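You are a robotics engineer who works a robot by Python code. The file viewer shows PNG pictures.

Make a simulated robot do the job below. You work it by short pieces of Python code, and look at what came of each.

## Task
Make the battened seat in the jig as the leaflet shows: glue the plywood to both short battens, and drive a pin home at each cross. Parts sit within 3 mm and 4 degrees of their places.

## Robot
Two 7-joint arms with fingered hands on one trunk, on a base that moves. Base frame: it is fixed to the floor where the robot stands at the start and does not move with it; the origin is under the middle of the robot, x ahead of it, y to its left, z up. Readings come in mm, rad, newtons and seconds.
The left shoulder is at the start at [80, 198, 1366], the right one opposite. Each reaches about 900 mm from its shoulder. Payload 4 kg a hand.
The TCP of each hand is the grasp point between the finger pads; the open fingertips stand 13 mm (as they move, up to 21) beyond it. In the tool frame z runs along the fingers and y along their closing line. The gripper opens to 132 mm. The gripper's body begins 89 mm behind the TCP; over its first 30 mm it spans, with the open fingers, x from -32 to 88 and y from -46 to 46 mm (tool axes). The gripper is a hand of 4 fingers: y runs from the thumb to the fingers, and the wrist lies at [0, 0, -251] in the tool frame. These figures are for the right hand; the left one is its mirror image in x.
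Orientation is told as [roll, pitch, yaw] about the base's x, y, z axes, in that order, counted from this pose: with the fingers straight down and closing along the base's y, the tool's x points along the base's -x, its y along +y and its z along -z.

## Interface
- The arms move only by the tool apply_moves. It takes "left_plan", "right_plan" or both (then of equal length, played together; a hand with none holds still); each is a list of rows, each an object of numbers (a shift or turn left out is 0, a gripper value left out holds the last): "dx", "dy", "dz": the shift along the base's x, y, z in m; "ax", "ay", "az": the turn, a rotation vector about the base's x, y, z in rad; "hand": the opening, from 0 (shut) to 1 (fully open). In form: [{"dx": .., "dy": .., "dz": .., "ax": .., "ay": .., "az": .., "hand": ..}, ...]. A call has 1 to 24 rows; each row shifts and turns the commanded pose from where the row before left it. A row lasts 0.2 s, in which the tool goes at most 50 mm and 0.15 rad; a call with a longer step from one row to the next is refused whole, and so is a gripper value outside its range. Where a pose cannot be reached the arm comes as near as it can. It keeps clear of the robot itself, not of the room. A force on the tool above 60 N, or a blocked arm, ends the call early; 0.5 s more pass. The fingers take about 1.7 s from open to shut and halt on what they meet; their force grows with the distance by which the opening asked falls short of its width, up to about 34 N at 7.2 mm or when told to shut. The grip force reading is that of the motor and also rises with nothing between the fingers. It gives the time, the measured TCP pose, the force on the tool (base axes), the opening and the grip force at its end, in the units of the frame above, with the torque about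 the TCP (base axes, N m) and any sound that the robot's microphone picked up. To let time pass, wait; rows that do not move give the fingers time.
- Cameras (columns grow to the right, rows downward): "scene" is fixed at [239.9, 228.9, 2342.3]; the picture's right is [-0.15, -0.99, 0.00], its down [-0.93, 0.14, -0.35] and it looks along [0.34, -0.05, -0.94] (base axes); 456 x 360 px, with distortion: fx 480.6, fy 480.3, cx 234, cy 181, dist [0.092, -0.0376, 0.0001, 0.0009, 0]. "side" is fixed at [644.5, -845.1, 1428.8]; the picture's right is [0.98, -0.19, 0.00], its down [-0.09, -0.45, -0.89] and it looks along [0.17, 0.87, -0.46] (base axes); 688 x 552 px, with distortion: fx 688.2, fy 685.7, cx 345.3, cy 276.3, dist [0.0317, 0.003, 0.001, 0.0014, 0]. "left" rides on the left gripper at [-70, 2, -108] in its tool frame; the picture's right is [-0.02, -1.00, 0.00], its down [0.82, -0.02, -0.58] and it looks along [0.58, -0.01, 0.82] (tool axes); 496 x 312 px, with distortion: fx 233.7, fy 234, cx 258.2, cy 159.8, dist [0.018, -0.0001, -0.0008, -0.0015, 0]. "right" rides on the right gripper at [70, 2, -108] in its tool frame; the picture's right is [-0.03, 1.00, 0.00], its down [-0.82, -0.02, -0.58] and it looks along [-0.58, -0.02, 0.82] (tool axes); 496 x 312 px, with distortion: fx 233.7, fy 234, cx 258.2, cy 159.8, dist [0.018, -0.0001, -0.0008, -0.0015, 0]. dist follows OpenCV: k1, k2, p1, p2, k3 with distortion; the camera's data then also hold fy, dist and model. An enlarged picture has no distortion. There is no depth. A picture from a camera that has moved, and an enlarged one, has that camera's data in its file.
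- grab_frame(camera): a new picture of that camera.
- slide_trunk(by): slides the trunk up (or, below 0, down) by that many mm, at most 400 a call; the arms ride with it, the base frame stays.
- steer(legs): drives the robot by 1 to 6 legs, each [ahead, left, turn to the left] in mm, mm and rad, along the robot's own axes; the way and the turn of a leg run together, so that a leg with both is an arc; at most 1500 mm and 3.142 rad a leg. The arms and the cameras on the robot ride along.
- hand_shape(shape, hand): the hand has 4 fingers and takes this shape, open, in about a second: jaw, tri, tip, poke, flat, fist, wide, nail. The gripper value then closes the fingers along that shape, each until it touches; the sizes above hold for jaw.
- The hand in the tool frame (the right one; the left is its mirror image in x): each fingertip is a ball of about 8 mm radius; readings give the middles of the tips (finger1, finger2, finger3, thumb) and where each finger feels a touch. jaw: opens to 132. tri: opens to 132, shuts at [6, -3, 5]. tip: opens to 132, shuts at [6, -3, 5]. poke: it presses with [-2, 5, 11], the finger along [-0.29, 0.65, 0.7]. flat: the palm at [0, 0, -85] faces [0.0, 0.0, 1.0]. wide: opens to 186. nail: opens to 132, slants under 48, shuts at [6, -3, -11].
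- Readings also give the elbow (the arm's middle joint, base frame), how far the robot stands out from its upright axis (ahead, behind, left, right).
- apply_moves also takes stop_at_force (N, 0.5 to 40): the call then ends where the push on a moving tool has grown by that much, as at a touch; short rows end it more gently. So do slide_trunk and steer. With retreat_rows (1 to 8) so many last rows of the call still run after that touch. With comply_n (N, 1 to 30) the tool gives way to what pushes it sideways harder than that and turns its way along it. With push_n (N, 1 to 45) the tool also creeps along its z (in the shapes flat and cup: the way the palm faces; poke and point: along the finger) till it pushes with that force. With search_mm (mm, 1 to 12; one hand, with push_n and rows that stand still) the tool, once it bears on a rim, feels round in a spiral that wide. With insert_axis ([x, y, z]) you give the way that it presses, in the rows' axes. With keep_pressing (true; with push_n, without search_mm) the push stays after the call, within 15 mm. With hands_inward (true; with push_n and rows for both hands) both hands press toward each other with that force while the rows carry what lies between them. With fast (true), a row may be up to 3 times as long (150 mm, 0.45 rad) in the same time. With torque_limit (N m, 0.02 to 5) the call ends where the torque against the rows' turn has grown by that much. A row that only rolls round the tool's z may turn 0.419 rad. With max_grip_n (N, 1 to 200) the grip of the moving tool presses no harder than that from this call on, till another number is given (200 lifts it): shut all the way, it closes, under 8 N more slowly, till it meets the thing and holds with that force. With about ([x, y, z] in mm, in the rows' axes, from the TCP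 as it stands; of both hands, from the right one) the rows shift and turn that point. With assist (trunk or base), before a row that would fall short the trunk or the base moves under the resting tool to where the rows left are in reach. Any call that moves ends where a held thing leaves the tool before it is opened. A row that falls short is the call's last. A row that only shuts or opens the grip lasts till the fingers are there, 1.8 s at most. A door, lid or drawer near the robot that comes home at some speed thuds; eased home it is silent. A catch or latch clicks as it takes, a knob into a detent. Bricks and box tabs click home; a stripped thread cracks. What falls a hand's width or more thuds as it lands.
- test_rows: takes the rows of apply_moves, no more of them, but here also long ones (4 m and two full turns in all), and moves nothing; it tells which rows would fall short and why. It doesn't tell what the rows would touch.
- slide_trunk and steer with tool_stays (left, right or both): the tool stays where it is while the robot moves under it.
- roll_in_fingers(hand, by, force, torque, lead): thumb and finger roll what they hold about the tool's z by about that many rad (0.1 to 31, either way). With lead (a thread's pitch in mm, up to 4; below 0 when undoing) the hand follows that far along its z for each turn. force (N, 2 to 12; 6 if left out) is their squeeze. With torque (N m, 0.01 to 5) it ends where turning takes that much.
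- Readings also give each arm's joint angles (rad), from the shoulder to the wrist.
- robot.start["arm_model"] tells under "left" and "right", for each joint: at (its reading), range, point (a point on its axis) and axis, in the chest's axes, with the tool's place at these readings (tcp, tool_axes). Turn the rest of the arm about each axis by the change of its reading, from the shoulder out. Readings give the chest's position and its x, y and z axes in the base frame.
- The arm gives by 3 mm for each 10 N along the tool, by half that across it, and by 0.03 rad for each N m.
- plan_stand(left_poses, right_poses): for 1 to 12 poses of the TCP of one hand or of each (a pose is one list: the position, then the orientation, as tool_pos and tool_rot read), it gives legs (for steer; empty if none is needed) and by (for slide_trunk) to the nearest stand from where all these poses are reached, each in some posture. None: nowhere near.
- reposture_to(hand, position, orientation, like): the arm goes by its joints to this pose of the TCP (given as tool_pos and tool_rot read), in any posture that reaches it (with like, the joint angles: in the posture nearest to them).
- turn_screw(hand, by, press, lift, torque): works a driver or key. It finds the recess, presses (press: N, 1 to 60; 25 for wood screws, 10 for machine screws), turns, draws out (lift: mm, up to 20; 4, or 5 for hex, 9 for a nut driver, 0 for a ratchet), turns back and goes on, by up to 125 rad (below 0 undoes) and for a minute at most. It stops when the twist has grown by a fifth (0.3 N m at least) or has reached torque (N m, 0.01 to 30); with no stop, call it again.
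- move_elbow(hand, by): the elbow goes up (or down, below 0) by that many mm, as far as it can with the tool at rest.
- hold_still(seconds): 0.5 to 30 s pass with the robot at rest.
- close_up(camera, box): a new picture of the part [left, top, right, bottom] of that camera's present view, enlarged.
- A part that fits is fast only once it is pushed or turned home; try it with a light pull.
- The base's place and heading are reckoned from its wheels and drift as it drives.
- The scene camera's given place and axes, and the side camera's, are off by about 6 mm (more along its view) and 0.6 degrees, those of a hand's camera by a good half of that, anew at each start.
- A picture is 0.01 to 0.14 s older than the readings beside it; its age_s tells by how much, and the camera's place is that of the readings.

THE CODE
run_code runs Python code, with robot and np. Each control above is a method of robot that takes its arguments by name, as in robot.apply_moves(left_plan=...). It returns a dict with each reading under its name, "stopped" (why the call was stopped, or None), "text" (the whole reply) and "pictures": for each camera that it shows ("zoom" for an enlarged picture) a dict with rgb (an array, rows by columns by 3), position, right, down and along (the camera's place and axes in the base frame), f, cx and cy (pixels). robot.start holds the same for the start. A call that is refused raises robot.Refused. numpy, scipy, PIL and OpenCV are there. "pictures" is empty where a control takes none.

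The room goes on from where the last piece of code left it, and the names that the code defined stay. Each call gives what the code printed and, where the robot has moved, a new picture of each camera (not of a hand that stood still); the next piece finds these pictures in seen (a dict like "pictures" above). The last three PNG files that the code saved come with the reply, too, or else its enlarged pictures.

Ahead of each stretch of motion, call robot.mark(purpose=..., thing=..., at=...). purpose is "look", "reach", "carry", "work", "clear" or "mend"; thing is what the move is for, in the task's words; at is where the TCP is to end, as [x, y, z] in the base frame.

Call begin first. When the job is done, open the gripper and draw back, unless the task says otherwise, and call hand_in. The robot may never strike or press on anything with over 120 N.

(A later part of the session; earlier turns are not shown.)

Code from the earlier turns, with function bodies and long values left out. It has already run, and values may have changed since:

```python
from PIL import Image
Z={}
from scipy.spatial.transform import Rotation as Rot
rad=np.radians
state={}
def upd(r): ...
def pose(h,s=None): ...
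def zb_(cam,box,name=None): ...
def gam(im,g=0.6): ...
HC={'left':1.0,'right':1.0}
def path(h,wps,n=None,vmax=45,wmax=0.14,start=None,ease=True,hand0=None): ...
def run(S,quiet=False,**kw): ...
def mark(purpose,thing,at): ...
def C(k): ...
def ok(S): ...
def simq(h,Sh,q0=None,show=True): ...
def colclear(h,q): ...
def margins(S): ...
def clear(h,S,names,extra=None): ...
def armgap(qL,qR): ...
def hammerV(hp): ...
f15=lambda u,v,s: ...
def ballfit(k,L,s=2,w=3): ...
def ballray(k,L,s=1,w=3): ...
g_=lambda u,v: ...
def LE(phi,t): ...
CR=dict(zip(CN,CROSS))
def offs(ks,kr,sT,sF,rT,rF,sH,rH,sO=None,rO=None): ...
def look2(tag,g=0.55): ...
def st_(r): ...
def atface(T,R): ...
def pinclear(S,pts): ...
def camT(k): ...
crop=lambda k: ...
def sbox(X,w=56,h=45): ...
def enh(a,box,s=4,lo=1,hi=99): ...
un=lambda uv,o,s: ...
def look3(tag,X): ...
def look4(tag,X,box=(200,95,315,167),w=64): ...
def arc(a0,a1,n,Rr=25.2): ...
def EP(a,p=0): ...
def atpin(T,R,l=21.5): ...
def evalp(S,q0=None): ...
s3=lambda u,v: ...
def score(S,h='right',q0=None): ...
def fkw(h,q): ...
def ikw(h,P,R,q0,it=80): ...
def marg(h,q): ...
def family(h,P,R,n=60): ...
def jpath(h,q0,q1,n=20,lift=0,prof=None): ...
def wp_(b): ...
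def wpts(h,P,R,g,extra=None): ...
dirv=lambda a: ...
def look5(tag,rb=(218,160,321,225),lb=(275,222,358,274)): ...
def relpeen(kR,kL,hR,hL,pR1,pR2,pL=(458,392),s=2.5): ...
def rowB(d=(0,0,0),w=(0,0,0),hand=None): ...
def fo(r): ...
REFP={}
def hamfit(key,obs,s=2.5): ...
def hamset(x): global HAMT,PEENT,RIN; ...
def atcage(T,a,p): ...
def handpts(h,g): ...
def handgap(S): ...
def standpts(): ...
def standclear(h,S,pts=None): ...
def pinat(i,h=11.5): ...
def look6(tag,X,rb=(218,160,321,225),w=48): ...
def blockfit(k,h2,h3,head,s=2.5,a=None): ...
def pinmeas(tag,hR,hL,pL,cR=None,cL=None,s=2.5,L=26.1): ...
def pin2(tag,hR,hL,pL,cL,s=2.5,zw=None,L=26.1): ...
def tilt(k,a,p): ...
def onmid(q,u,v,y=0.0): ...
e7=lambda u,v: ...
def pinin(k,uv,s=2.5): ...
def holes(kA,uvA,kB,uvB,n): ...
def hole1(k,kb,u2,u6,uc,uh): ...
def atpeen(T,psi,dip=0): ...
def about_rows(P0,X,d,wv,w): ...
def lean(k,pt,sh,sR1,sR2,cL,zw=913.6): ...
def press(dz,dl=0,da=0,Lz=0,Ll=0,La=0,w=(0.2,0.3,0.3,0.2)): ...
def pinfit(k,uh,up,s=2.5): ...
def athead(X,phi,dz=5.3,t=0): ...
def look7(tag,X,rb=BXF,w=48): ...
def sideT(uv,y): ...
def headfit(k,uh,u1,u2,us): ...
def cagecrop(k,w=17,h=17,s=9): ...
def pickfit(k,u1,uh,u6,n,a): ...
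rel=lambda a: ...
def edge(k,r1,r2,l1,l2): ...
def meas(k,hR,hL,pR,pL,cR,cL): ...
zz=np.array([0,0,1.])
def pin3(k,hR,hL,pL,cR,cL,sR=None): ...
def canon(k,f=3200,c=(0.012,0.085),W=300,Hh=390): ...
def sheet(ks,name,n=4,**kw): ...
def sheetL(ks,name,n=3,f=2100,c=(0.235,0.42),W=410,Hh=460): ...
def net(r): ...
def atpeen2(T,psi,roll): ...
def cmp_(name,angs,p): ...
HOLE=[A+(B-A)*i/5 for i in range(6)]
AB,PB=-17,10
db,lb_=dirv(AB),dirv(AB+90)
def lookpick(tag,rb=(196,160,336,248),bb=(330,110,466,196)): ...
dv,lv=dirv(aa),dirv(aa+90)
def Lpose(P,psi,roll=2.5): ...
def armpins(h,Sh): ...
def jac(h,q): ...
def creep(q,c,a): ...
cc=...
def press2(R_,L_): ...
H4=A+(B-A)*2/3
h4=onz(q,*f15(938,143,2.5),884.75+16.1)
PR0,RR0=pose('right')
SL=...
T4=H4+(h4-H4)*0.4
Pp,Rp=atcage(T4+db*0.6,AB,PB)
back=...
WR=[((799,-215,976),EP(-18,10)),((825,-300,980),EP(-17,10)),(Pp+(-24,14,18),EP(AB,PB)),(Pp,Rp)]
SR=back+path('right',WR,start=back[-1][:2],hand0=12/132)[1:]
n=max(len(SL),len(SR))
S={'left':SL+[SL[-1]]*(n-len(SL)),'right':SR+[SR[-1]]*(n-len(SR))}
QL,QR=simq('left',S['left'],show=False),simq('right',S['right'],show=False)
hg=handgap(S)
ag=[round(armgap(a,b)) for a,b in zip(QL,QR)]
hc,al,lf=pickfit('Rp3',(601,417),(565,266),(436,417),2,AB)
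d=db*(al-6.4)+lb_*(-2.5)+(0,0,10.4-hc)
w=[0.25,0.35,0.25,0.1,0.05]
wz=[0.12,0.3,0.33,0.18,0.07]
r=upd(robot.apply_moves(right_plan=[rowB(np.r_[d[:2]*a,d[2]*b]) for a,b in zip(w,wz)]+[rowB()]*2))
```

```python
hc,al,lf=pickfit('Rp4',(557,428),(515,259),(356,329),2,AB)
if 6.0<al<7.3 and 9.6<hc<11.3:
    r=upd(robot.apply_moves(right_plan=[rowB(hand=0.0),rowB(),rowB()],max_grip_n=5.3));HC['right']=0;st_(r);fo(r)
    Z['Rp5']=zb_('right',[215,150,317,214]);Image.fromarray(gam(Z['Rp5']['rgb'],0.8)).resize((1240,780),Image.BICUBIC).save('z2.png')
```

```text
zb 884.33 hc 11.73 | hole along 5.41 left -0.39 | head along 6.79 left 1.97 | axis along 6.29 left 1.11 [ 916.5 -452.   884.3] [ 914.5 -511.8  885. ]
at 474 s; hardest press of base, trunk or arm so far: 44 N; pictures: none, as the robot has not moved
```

```python
r=upd(robot.apply_moves(right_plan=[rowB(-0.8*zz+0.1*lb_),rowB(-0.55*zz+0.1*lb_),rowB(),rowB(hand=0.0),rowB(),rowB()],max_grip_n=5.3));HC['right']=0;st_(r);fo(r)
Z['Rp5']=zb_('right',[215,150,317,214]);Image.fromarray(gam(Z['Rp5']['rgb'],0.8)).resize((1240,780),Image.BICUBIC).save('z2.png')
```

```text
475.5 gap 0.0 grip 5.5 [[18.0, 6.1, -10.8], [-17.9, 6.5, -11.4], [-17.0, -5.7, -11.5], [19.2, -6.9, -10.8]] [None, [-19.0, -0.4, -5.1], [-18.1, 0.0, -5.2], None]
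left Fmean [ 0.07 -0.14 -2.56] F [-0.4 -0.3 -4. ] T.dv -0.14 T.lv -0.06
right Fmean [-0.17  0.08  0.05] F [-0.4 -0.  -1.1] T.dv 0.00 T.lv -0.02
475.5 None []
at 476 s; hardest press of base, trunk or arm so far: 44 N; pictures: scene, right, side, z2.png
```

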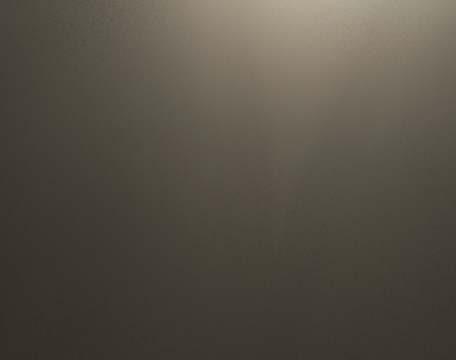

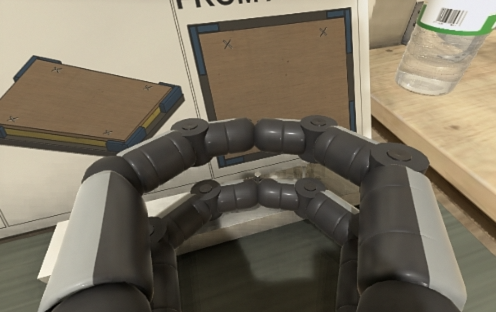

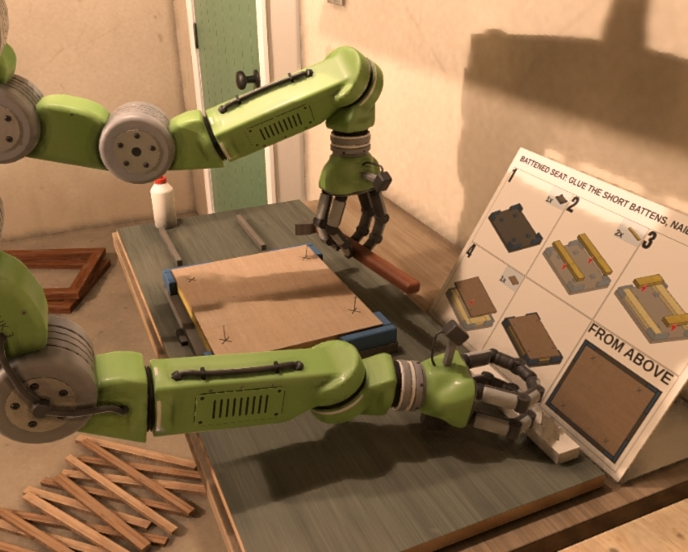

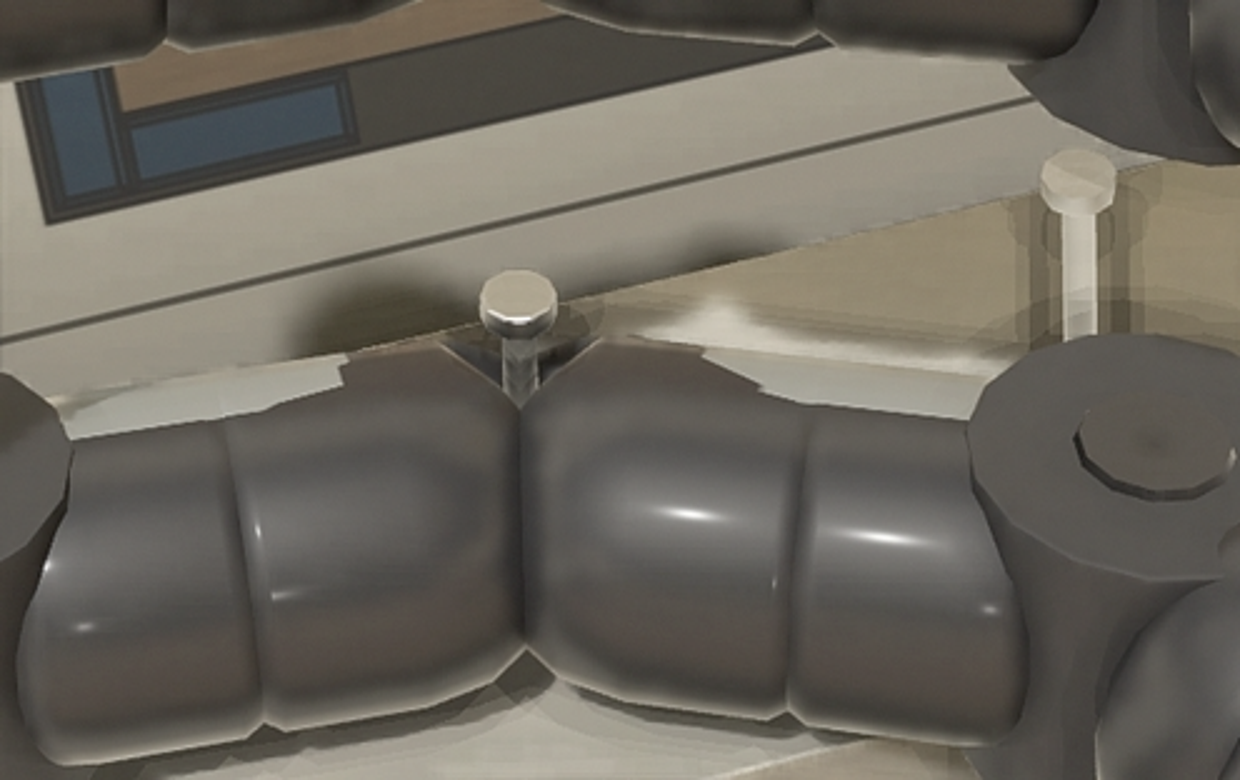

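```python
aa=22;dv,lv=dirv(aa),dirv(aa+90);PP=3
X0=np.array([CR['NL'][0],CR['NL'][1],913.2])
pT=np.array([-35.6,-0.4,-3.8])
RE=EP(aa,PP);Pe=X0+(0,0,4)-RE@pT
PR0,RR0=pose('right');PL0,RL0=pose('left')
Z['Lp5']=zb_('left',[258,222,374,295]);Image.fromarray(gam(Z['Lp5']['rgb'],0.8)).resize((1240,780),Image.BICUBIC).save('z3.png')
Pl,Rl=atpeen2(X0+dv*16+(0,0,31.0),aa,4.0);print(Pl,Pe)
lift=[(PR0+np.array([0,0,z_])+db*0.1*z_,RR0,0.0) for z_ in (0,1.5,4.5,9,15,23)]
WR=[(lift[-1][0]+(-24,20,28),EP(-16,10)),((800,-335,986),EP(-8,10)),((695,-195,990),EP(6,9)),((636,-45,976),EP(18,5)),(Pe,RE)]
SR=lift+path('right',WR,start=lift[-1][:2],hand0=0)[1:]
SL=path('left',[Lpose((790,-74,974),15,3),Lpose((735,-60,964),21,4),(Pl,Rl)],n=7)
print(len(SR),len(SL))
for dly in (13,15,17):
    n=max(len(SR),dly+len(SL))
    S={'right':SR+[SR[-1]]*(n-len(SR)),'left':[SL[0]]*dly+SL+[SL[-1]]*(n-dly-len(SL))}
    QL,QR=simq('left',S['left'],show=False),simq('right',S['right'],show=False)
    print(dly,n,handgap(S),[round(armgap(a,b)) for a,b in zip(QL,QR)])
blk=np.vstack([np.c_[np.tile(p[:2],(3,1)),[890,895,900]] for p in HOLE[4:]])
print(standclear('right',SR),armpins('right',SR),standclear('right',SR,blk),clear('right',SR,['top','leaflet','bench'],np.array([[-38,0,0,1]])));print(standclear('left',SL),clear('left',SL,['top','leaflet'],HAMT));print(margins(S),ok(S))
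print([round(colclear('left',q)) for q in QL[-8:]])
```

```text
[712.82 -59.48 957.72] [624.55  20.28 952.55]
21 8
13 21 [125 125 124 123 122 121 117  96  77  75  85 101 121 119 109  97  82  63  46  23  11] [258, 257, 256, 255, 253, 250, 246, 234, 218, 204, 193, 183, 171, 154, 131, 108, 89, 75, 66, 67, 69]
15 23 [125 125 124 123 122 121 117  96  77  75  85 101 121 119 119 127 127 113  97  64  34  18  11] [258, 257, 256, 255, 253, 250, 246, 234, 218, 204, 193, 183, 171, 154, 130, 107, 86, 70, 64, 67, 69, 69, 69]
17 25 [125 125 124 123 122 121 117  96  77  75  85 101 121 119 119 127 138 146 145 122  91  62  34  18  11] [258, 257, 256, 255, 253, 250, 246, 234, 218, 204, 193, 183, 171, 154, 130, 107, 87, 74, 68, 71, 72, 71, 69, 69, 69]
[159 159 159 160 161 163 157 142 125 113  98  89  61  39  39  34  24  47  84 110 124] [145, 145, 146, 147, 148, 150, 149, 144, 127, 115, 103, 84, 62, 38, 27, 31, 49, 76, 106, 126, 137] [  5   5   4   5   7  12  32  67 108 148 189 230 271 311 348 384 421 456 491 514 525] {'top': array([ 99, 100, 100, 102, 104, 107, 108, 106,  98,  83,  64,  54,  47,  38,  38,  37,  33,  27,  18,   7,   1]), 'leaflet': array([ 23,  24,  25,  27,  29,  32,  49,  80, 113, 145, 173, 200, 226, 249, 269, 285, 306, 329, 944, 944, 944]), 'bench': array([ 4,  5,  8, 13, 19, 27, 42, 60, 69, 75, 78, 80, 81, 82, 82, 78, 72, 65, 54, 42, 35])}
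[18 17 19 18 19 21 32 37] {'top': array([43, 43, 43, 43, 40, 34, 29, 26]), 'leaflet': array([104, 111, 125, 141, 156, 168, 179, 185])}
right end [-1.5, -0.4, 0.48, 1.35, 1.19, 1.31, -0.24] min [-1.5, -0.9, 0.3, 1.26, 1.19, 0.25, -0.55] max [0.08, -0.19, 0.77, 1.83, 1.99, 1.35, -0.17] err 0.001
  column clearance 13
left end [-0.25, -0.53, 1.34, 1.15, 1.1, -2.58, 1.71] min [-0.25, -0.53, 0.92, 0.81, 1.0, -2.6, 1.36] max [-0.23, 0.19, 1.34, 1.15, 1.11, -2.47, 1.71] err 0.001
  column clearance 46
True True
[112, 102, 85, 66, 53, 46, 47, 49]
at 476 s; hardest press of base, trunk or arm so far: 44 N; pictures: scene, side, z3.png
```

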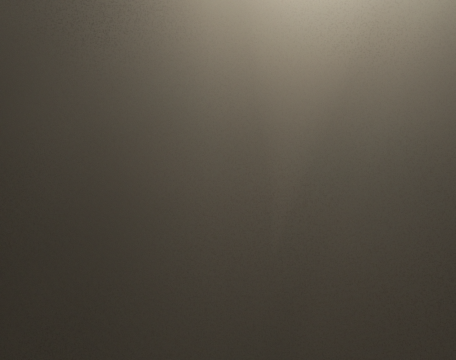

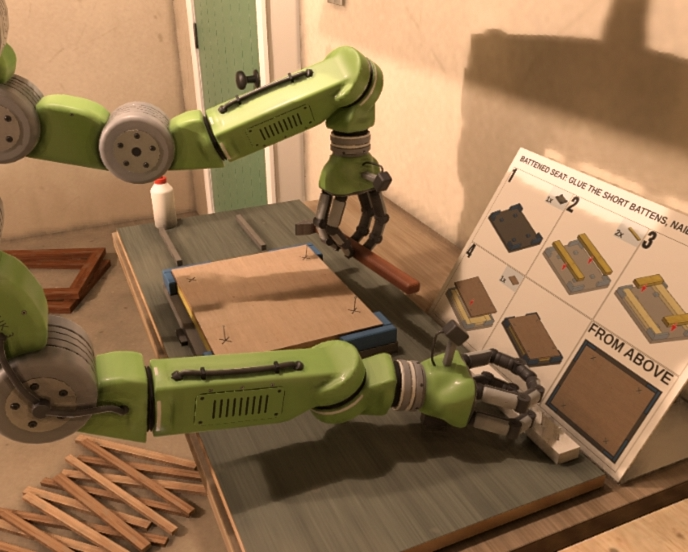

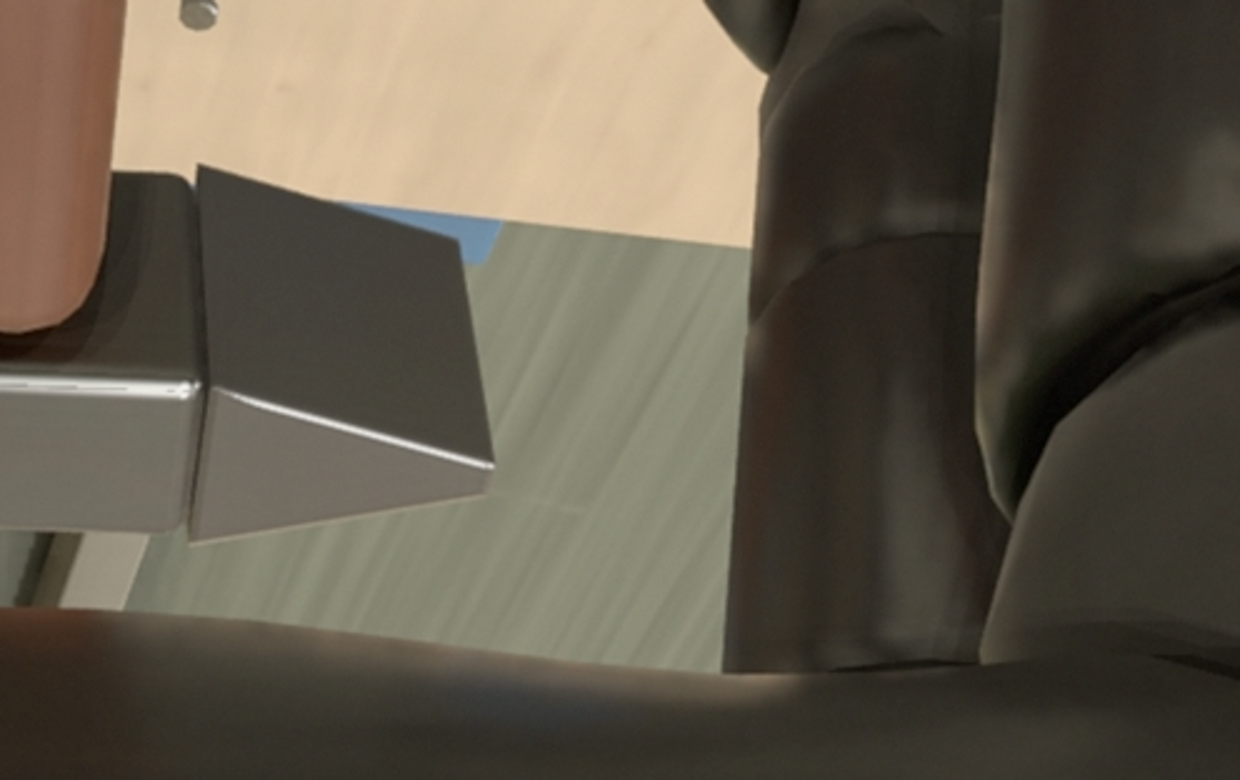

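```python
x=hamfit('Lp5',{'eb':(458,239),'bb':(199,164),'bt':(213,386),'et':(495,466),'bf':(191,546)});hamset(x);print(PEENT)
Pl,Rl=atpeen2(X0+dv*16+(0,0,31.0),aa,4.0);u_=Rl@RIN@(REFP['et']-REFP['eb']);print('edge lean',np.degrees([u_@dv/u_[2],u_@lv/u_[2]]))
SL=path('left',[Lpose((790,-74,974),15,3),Lpose((735,-60,964),21,4),(Pl,Rl)],n=7)
cands={'a':[((832,-310,986),EP(-17,10)),((765,-190,990),EP(-12,10)),((685,-80,986),EP(2,9)),((634,-10,969),EP(18,5))],
       'b':[((840,-300,986),EP(-20,10)),((770,-180,990),EP(-16,10)),((680,-70,986),EP(0,9)),((634,-8,969),EP(17,5))]}
for k_,W_ in cands.items():
    WR=[(lift[-1][0]+(-20,24,28),EP(-17,10))]+W_+[(Pe,RE)]
    SR=lift+path('right',WR,start=lift[-1][:2],hand0=0)[1:];dly=len(SR)-5
    n=max(len(SR),dly+len(SL))
    S={'right':SR+[SR[-1]]*(n-len(SR)),'left':[SL[0]]*dly+SL+[SL[-1]]*(n-dly-len(SL))}
    QL,QR=simq('left',S['left'],show=False),simq('right',S['right'],show=False)
    print(k_,n,'hands',handgap(S),'arms',[round(armgap(a,b)) for a,b in zip(QL,QR)],'\n col',[round(colclear('right',q)) for q in QR],'j2',np.round(QR[:,1].min(),2),'pins',standclear('right',SR).min(),min(armpins('right',SR)))
    cands[k_]=S
```

```text
in-grip rot deg [-0.9  3.3  1.6] t [ 0.  -0.3  0.3] res 0.83
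world tilt vs hanging ref (about dv, lv, z) deg [  1.5   2.3 -20.3]
[108.03 -39.95  11.76]
edge lean [2.44 0.64]
a 24 hands [125 124 124 123 122 121 113  88  55  35  38  51  50  46  55  77 101 115 118  91  62  34  18  11] arms [258, 257, 256, 255, 253, 250, 242, 222, 194, 166, 142, 112, 85, 63, 60, 60, 54, 54, 58, 65, 71, 70, 69, 69] 
 col [69, 68, 66, 63, 58, 53, 37, 22, 39, 66, 96, 96, 100, 105, 110, 117, 122, 127, 129, 124, 120, 120, 120, 120] j2 -0.62 pins 28 33
b 25 hands [125 124 124 123 122 121 114  90  54  27  23  34  44  30  39  61  85 111 122 118  90  62  34  18  11] arms [258, 257, 256, 255, 253, 250, 243, 222, 192, 161, 132, 103, 75, 52, 42, 46, 49, 48, 52, 57, 65, 71, 70, 69, 69] 
 col [69, 68, 66, 63, 58, 53, 37, 23, 39, 65, 91, 101, 101, 104, 106, 111, 115, 120, 125, 127, 123, 120, 120, 120, 120] j2 -0.54 pins 35 37
at 476 s; hardest press of base, trunk or arm so far: 44 N; pictures: none, as the robot has not moved
```

```python
S=cands['a']
if margins(S) and ok(S):
    mark('carry','fourth pin to the near left cross, hammer brought beside it',Pe)
    r=run(S);st_(r)
    look5('p6',rb=(205,150,325,225),lb=(258,205,374,278))
```

```text
right end [-1.5, -0.42, 0.53, 1.31, 1.19, 1.31, -0.23] min [-1.5, -0.62, 0.3, 1.26, 1.19, 0.25, -0.52] max [0.08, -0.19, 0.68, 1.56, 1.9, 1.55, -0.17] err 0.001
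  column clearance 22
left end [-0.25, -0.53, 1.34, 1.15, 1.1, -2.58, 1.71] min [-0.25, -0.53, 0.92, 0.81, 1.0, -2.6, 1.36] max [-0.24, 0.19, 1.34, 1.15, 1.11, -2.47, 1.71] err 0.001
  column clearance 46
t 481.2 stopped None
right [624.05  20.32 952.7 ] rpy [  -3.9    87.03 -162.12] F [-0.6  -1.19 -0.2 ] T [-0.02, -0.01, -0.05] gap 0.0 grip 5.2 q [-1.497, -0.426, 0.548, 1.299, 1.187, 1.316, -0.223]
left [711.72 -58.76 959.1 ] rpy [ -1.72  -1.55 -67.47] F [-0.65 -0.15 -1.9 ] T [-0.17, -0.07, 0.04] gap 19.7 grip 33.9 q [-0.253, -0.555, 1.389, 1.108, 1.065, -2.546, 1.684]
  > left_touch: [[-18.1, 12.2, 4.2], [18.5, 12.8, 5.0], [17.5, -11.3, 4.5], [-17.2, -12.4, 4.3]]
  > left joints allow a turn about the tool's z of: [4.887, -1.396]
  > right joints allow a turn about the tool's z of: [3.316, -2.967]
  > hardest press of base, trunk or arm so far: 44 N
  > stops so far: 3
481.2 gap 0.0 grip 5.2 [[18.0, 6.1, -10.8], [-17.9, 6.5, -11.4], [-17.0, -5.7, -11.5], [19.2, -6.0, -11.1]] None
R [623.86  21.15 952.59] L [712.07 -58.56 958.8 ]
at 481 s; hardest press of base, trunk or arm so far: 44 N; pictures: scene, right, left, side, z2.png, z3.png
```

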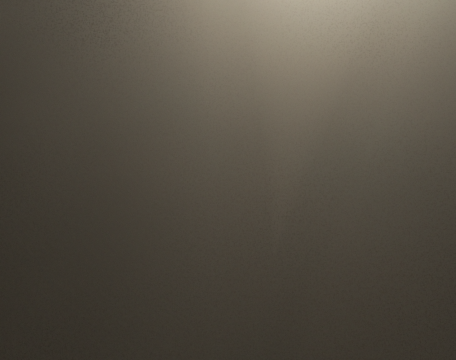

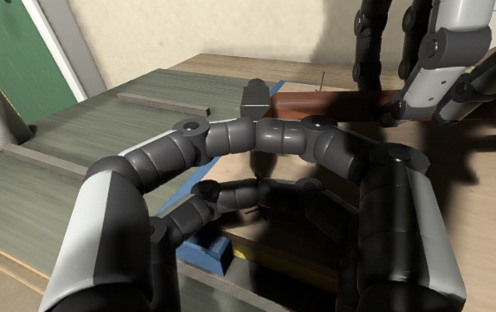

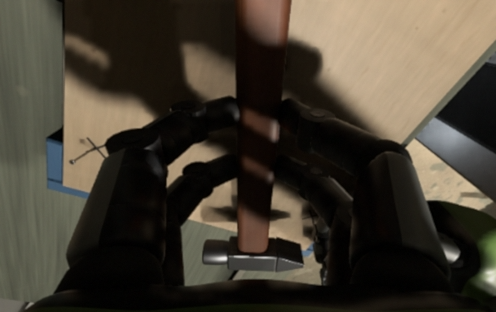

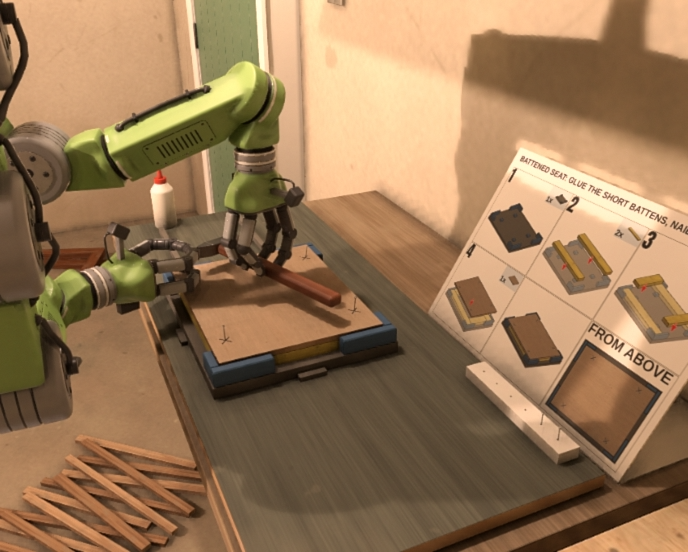

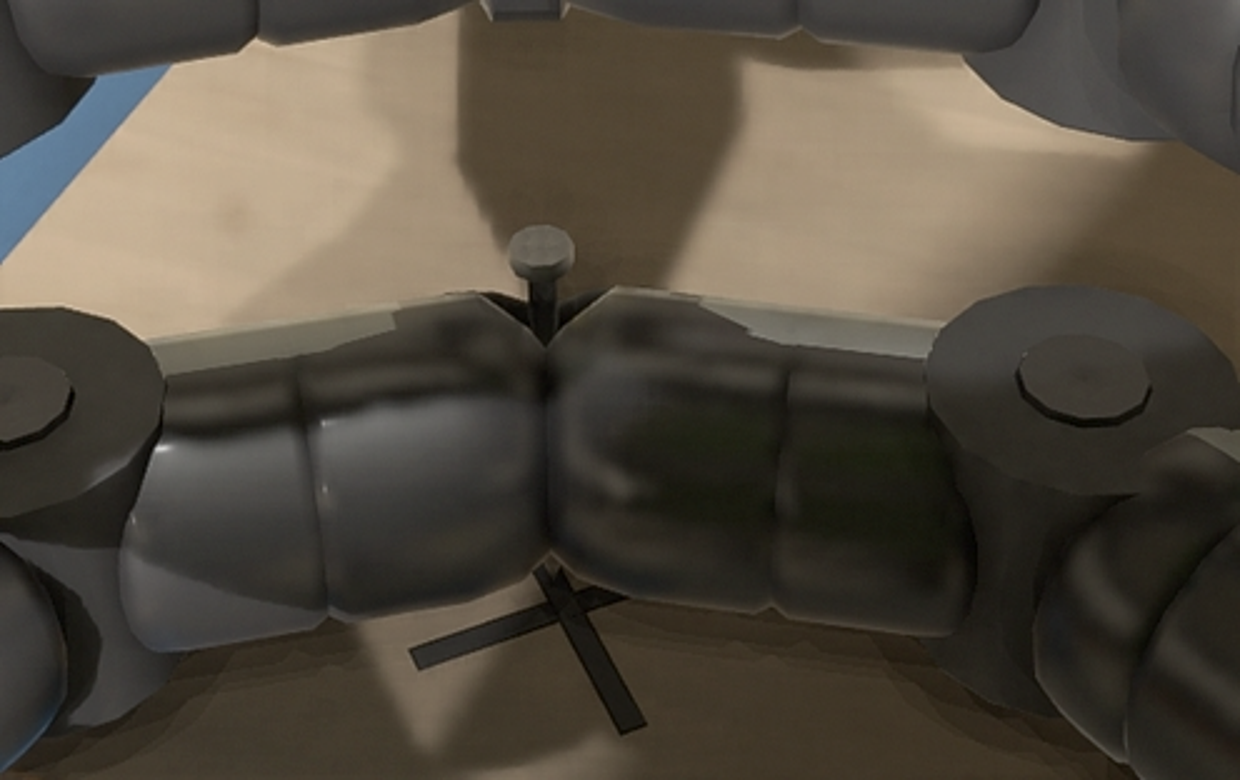

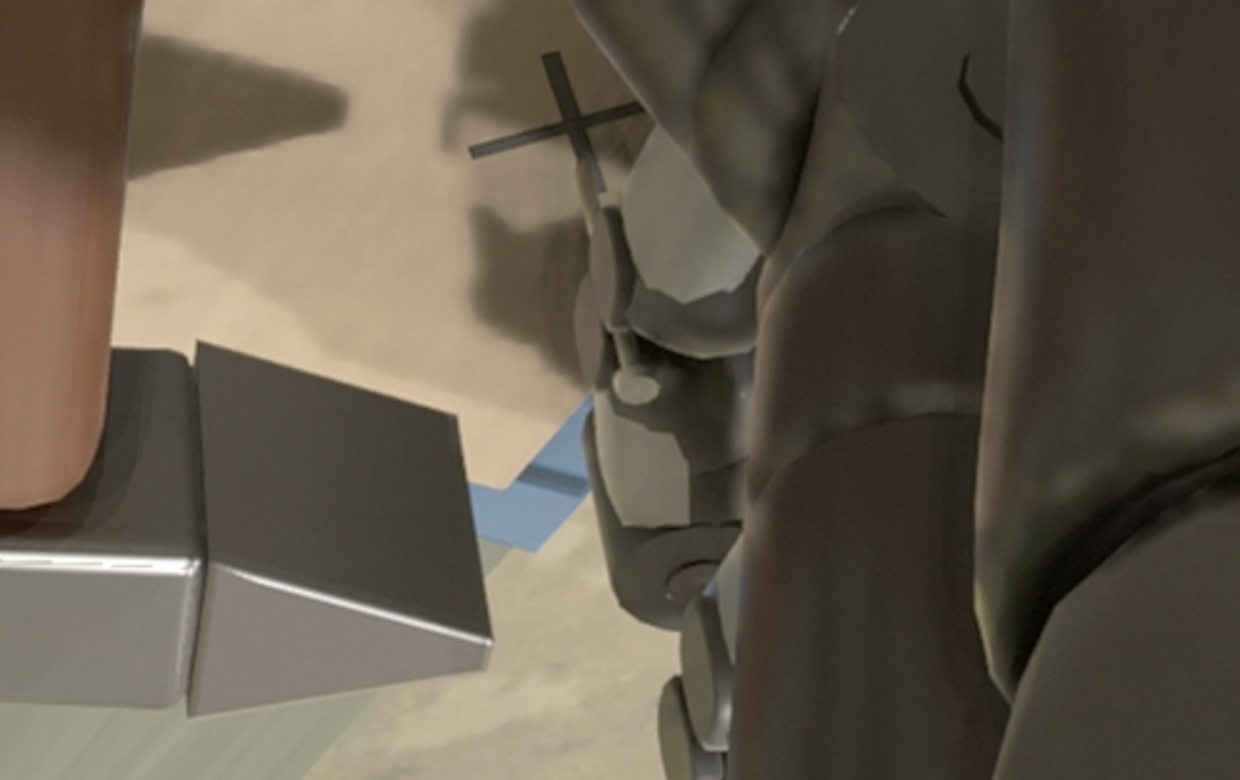

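```python
meas('p6',(541,245),(636,388),(553,580),(579,152),(563,607),(572,125))
hd,m=relpeen('Rp6','Lp6',(541,245),(636,388),(561,20),(493,20),pL=(456,414))
lean('p6',(579,152),(631,368),(542,287),(553,580),(572,125))
PLn,RLn=C('Lp6')['toolf'];u_=RLn@RIN@(REFP['et']-REFP['eb']);print('edge by fit',np.degrees([u_@dv/u_[2],u_@lv/u_[2]]),tilt('Rp6',aa,3))
pe=PLn+RLn@PEENT;print('peen by fit',pe,[(pe-hd)@dv,(pe-hd)@lv,(pe-hd)[2]])
print(pinfit('Rp6',(541,245),(553,580)))
qNL=np.array(state['right_joint angles']);print(np.round(creep(qNL,cc,aa),3))
```

```text
errs [0.9, 0.9] [0.8, 0.8] [0.8, 0.8] len 25.9 cross [619.18  18.34 913.79]
point-cross [-0.16  0.56  2.72] head-point [ 1.03 -0.13 25.84] head-balls [ 7.72 -0.52  7.13]
head [619.83  19.07 942.34] [0.9, 0.9] peen along 16.03 left 0.64 up 3.47 [0.9, 0.9]
p6 lean along 2.2 left -0.1 deg | along if no side lean 2.2 point-cross [-1.23  3.58]
edge by fit [2.25 0.58] [ 0.24  0.04 -0.14]
peen by fit [633.49  25.39 945.28] [np.float64(15.037135087244275), np.float64(0.7467518246600787), np.float64(2.9321496053710234)]
head [-9.48 -0.09 -4.09] point [-35.57  -0.08  -3.51] tilt 1.3
(array([-9.48, -0.09, -4.09]), array([-35.57,  -0.08,  -3.51]))
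[ 0.08  0.19  0.47  0.03 -0.04]
at 481 s; hardest press of base, trunk or arm so far: 44 N; pictures: none, as the robot has not moved
```

```python
f=lambda t:t[0]*dv+t[1]*lv+t[2]*zz
L=[rowB(f(t)) for t in [(-2.5,-0.5,-1.3),(-5,-0.6,-1.5),(-4.8,-0.2,-0.3),(-3.6,0,0),(-2.3,0,0),(-1.1,0,0)]]
Rr=[rowB(f(t)) for t in [(0.1,-0.25,-0.5),(0.1,-0.25,-0.6),(0,0,-0.1),(0,0,0),(0,0,0),(0,0,0)]]
mark('work','start the pin at the near left cross',pose('right')[0]-8*zz)
r=upd(robot.apply_moves(left_plan=L+[rowB()]*3,right_plan=Rr+[rowB()]*3));fo(r);st_(r)
look5('p7',(215,150,317,214),(268,208,364,268))
```

```text
left Fmean [ 0.27  0.16 -2.95] F [-0.4 -0.3 -3.2] T.dv -0.23 T.lv -0.03
right Fmean [-0.19 -0.02  0.03] F [-0.1 -0.4 -0.1] T.dv -0.02 T.lv 0.00
483.1 None []
483.1 gap 0.0 grip 4.9 [[18.0, 6.1, -10.8], [-17.9, 6.5, -11.4], [-17.0, -5.7, -11.5], [19.2, -6.0, -11.1]] None
R [622.96  21.86 950.98] L [694.32 -68.04 955.62]
at 483 s; hardest press of base, trunk or arm so far: 44 N; pictures: scene, left, side, z2.png, z3.png
```

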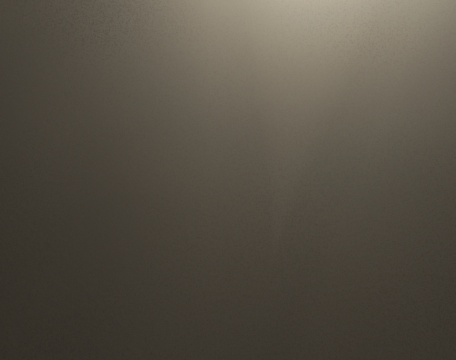

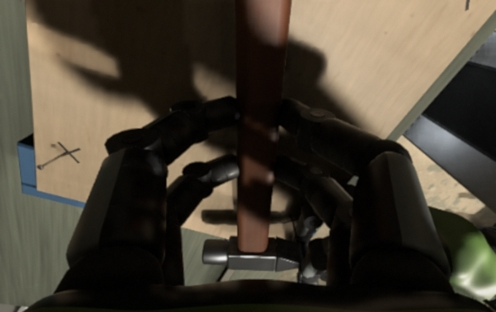

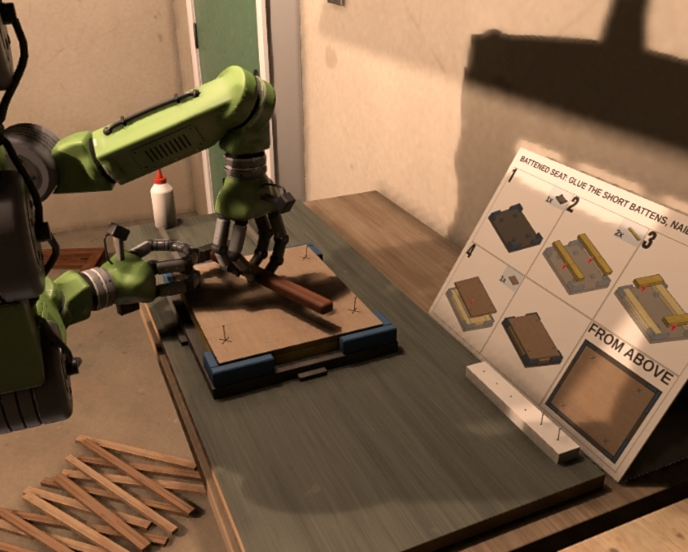

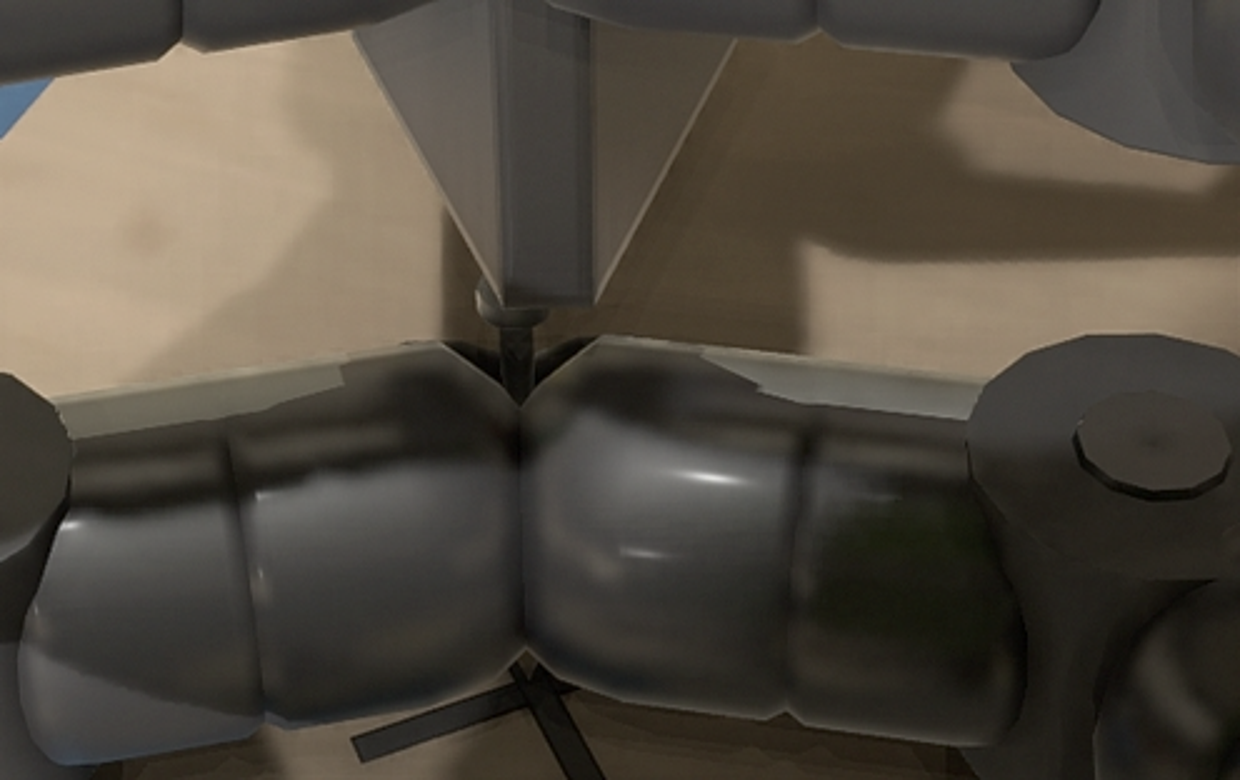

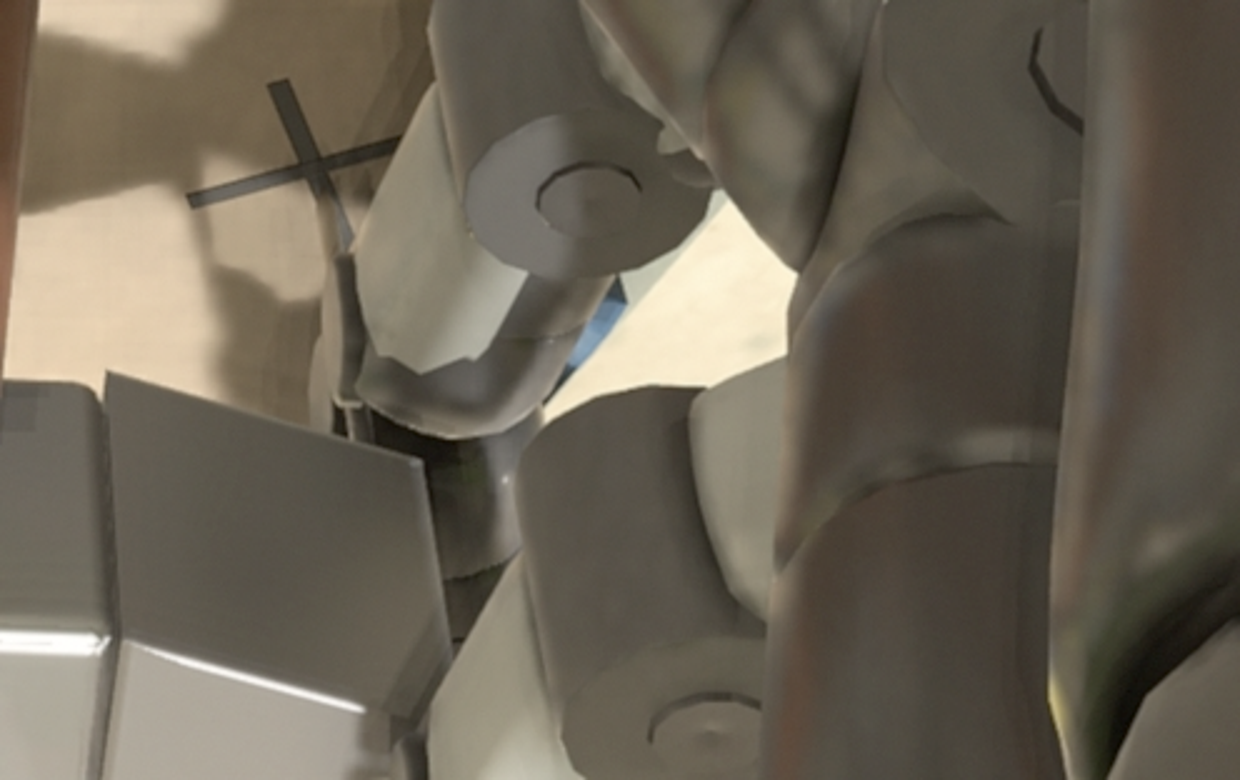

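```python
CUM={'R':np.zeros(3),'L':np.zeros(3)}
r=press2([(0,0,-0.2),(0,0,-0.8),(0,-0.1,-1.5),(0,-0.2,-1.8),(0,-0.3,-1.8),(-0.1,-0.3,-1.4)],[(0,1.1,-0.7),(0,0.6,-1.6),(-0.2,0,-1.3),(-0.2,0,-0.6),(0,0,0),(0,0,0)])
look5('p8',(215,150,317,214),(268,208,364,268));print(tilt('Rp8',aa,3))
```

```text
left Fmean [ 0.39  0.77 -1.93] F [ 0.1  0.9 -1.8] T.dv -0.09 T.lv 0.01
right Fmean [ 0.02 -1.05  7.34] F [ 0.6 -1.4  7.5] T.dv 0.01 T.lv 0.05
485.0 None []
485.0 gap 0.0 grip 5.4 [[18.7, 5.2, -10.7], [-17.9, 6.5, -11.4], [-17.0, -5.7, -11.5], [19.2, -6.0, -11.1]] [[16.0, 0.9, -8.0], [-18.9, -0.7, -4.0], [-18.9, -0.5, -3.7], [17.7, -1.4, -6.8]]
NET on pin: along 0.27 left -0.42 up 8.1  (3.3%, -5.2%)
R [624.    21.05 947.27] L [692.72 -66.6  952.21]
[ 0.35 -0.1  -0.18]
at 485 s; hardest press of base, trunk or arm so far: 44 N; pictures: scene, right, left, side, z2.png, z3.png
```

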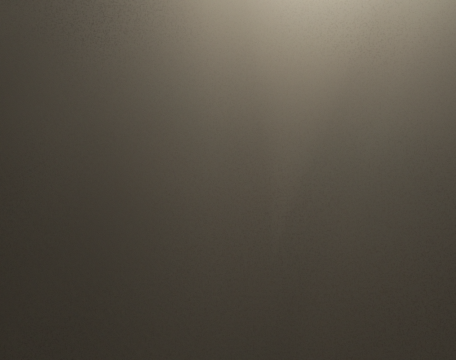

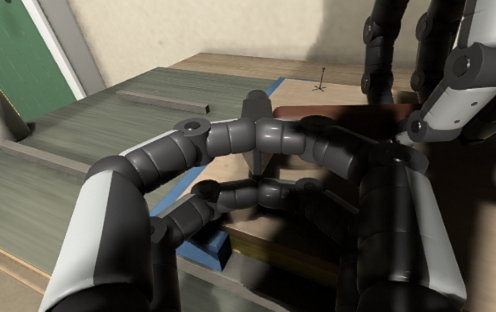

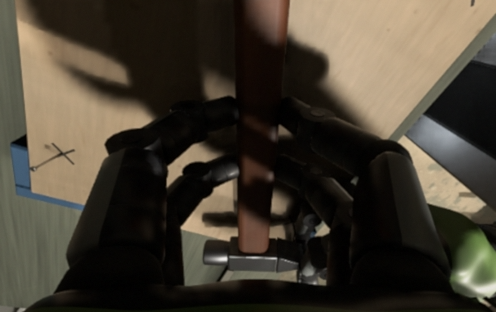

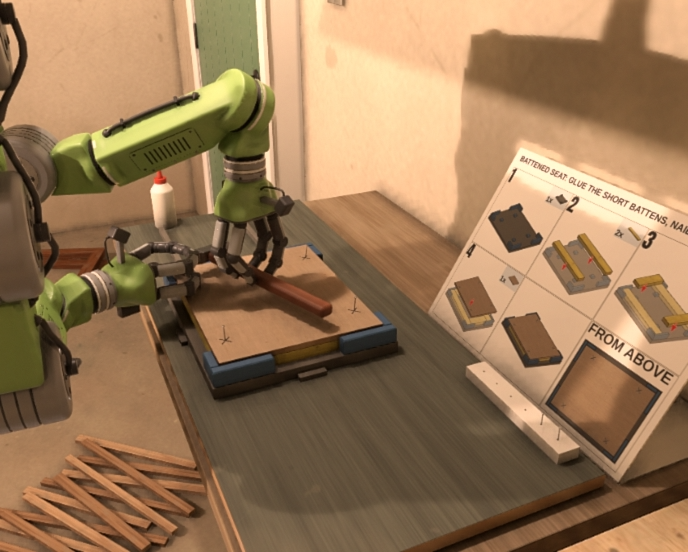

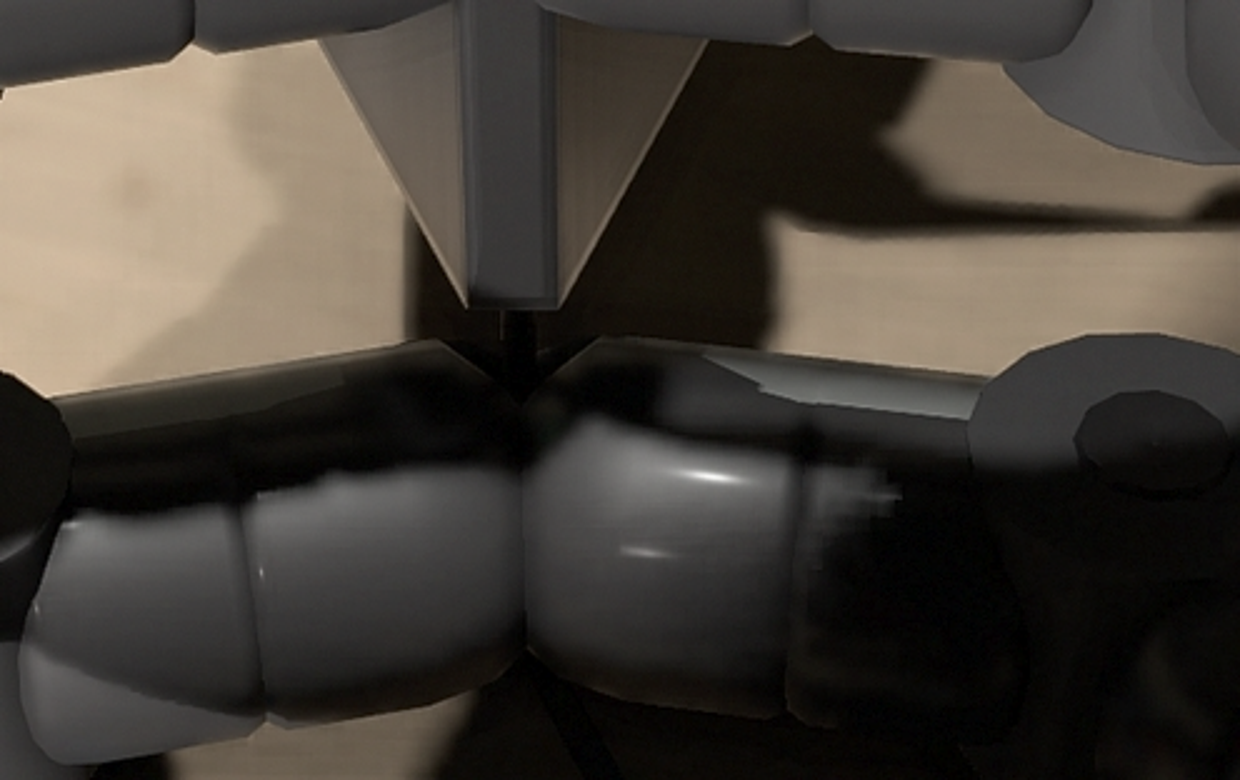

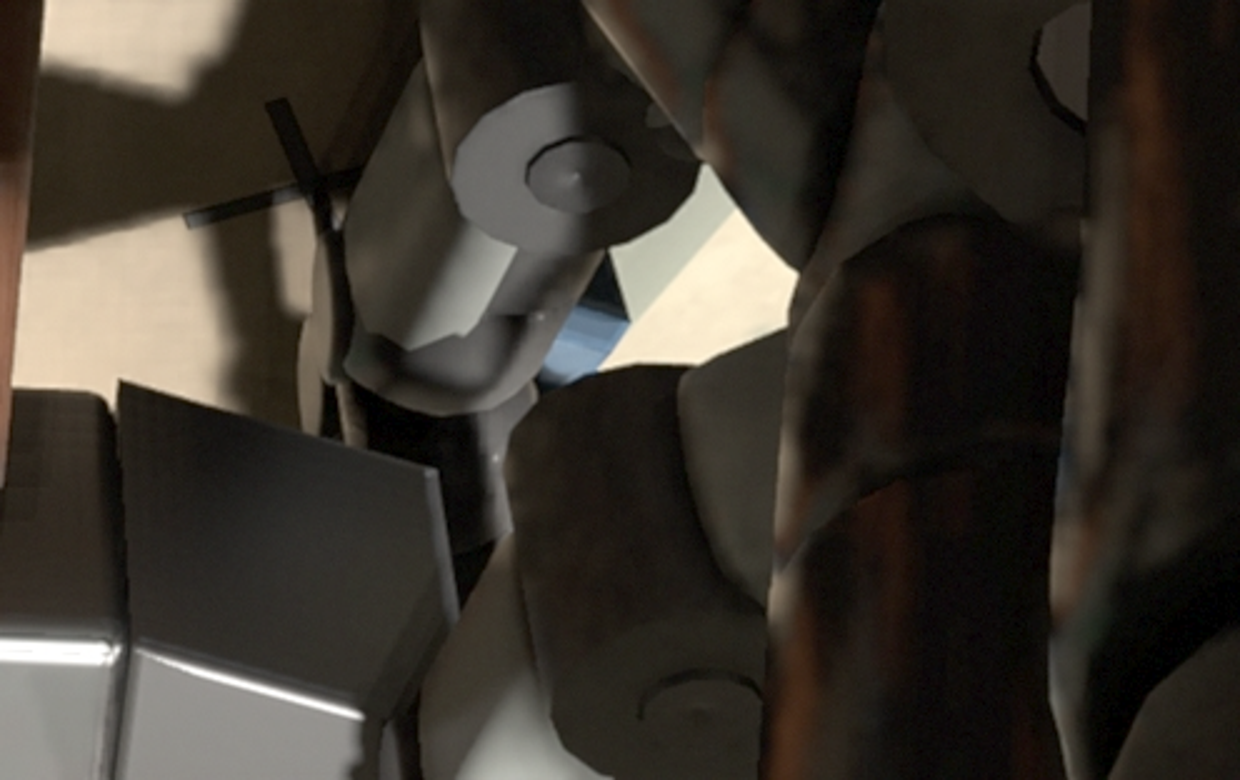

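```python
lean('p8',(312,195),(355,440),(519,312),(521,398),(308,188))
r=press(-5.0,-1.6,-0.2,Lz=-0.3,La=0.0,Ll=-0.2);net(r)
look5('p9',(215,150,317,214),(268,208,364,268));print(tilt('Rp9',aa,3))
```

```text
p8 lean along 1.0 left -0.8 deg | along if no side lean 0.8 point-cross [-0.39  0.76]
left Fmean [ 0.43  1.2  -1.26] F [ 0.3  1.5 -1.8] T.dv -0.06 T.lv 0.04
right Fmean [-0.02 -1.69 16.9 ] F [ 0.6 -2.  18.1] T.dv 0.01 T.lv 0.13
486.5 None []
486.5 gap 0.0 grip 5.0 [[17.4, 6.4, -10.8], [-17.9, 6.5, -11.4], [-17.0, -5.7, -11.5], [19.2, -6.0, -11.1]] [[15.0, 1.1, -8.4], [-18.1, -0.3, -5.1], [-20.2, -0.4, -4.5], [18.3, -0.2, -6.6]]
NET on pin: along 0.20 left -0.60 up 18.3  (1.1%, -3.3%)
R [623.91  21.98 947.34] L [692.46 -67.4  951.48]
[ 0.64 -0.33 -0.04]
at 487 s; hardest press of base, trunk or arm so far: 44 N; pictures: scene, right, side, z2.png, z3.png
```

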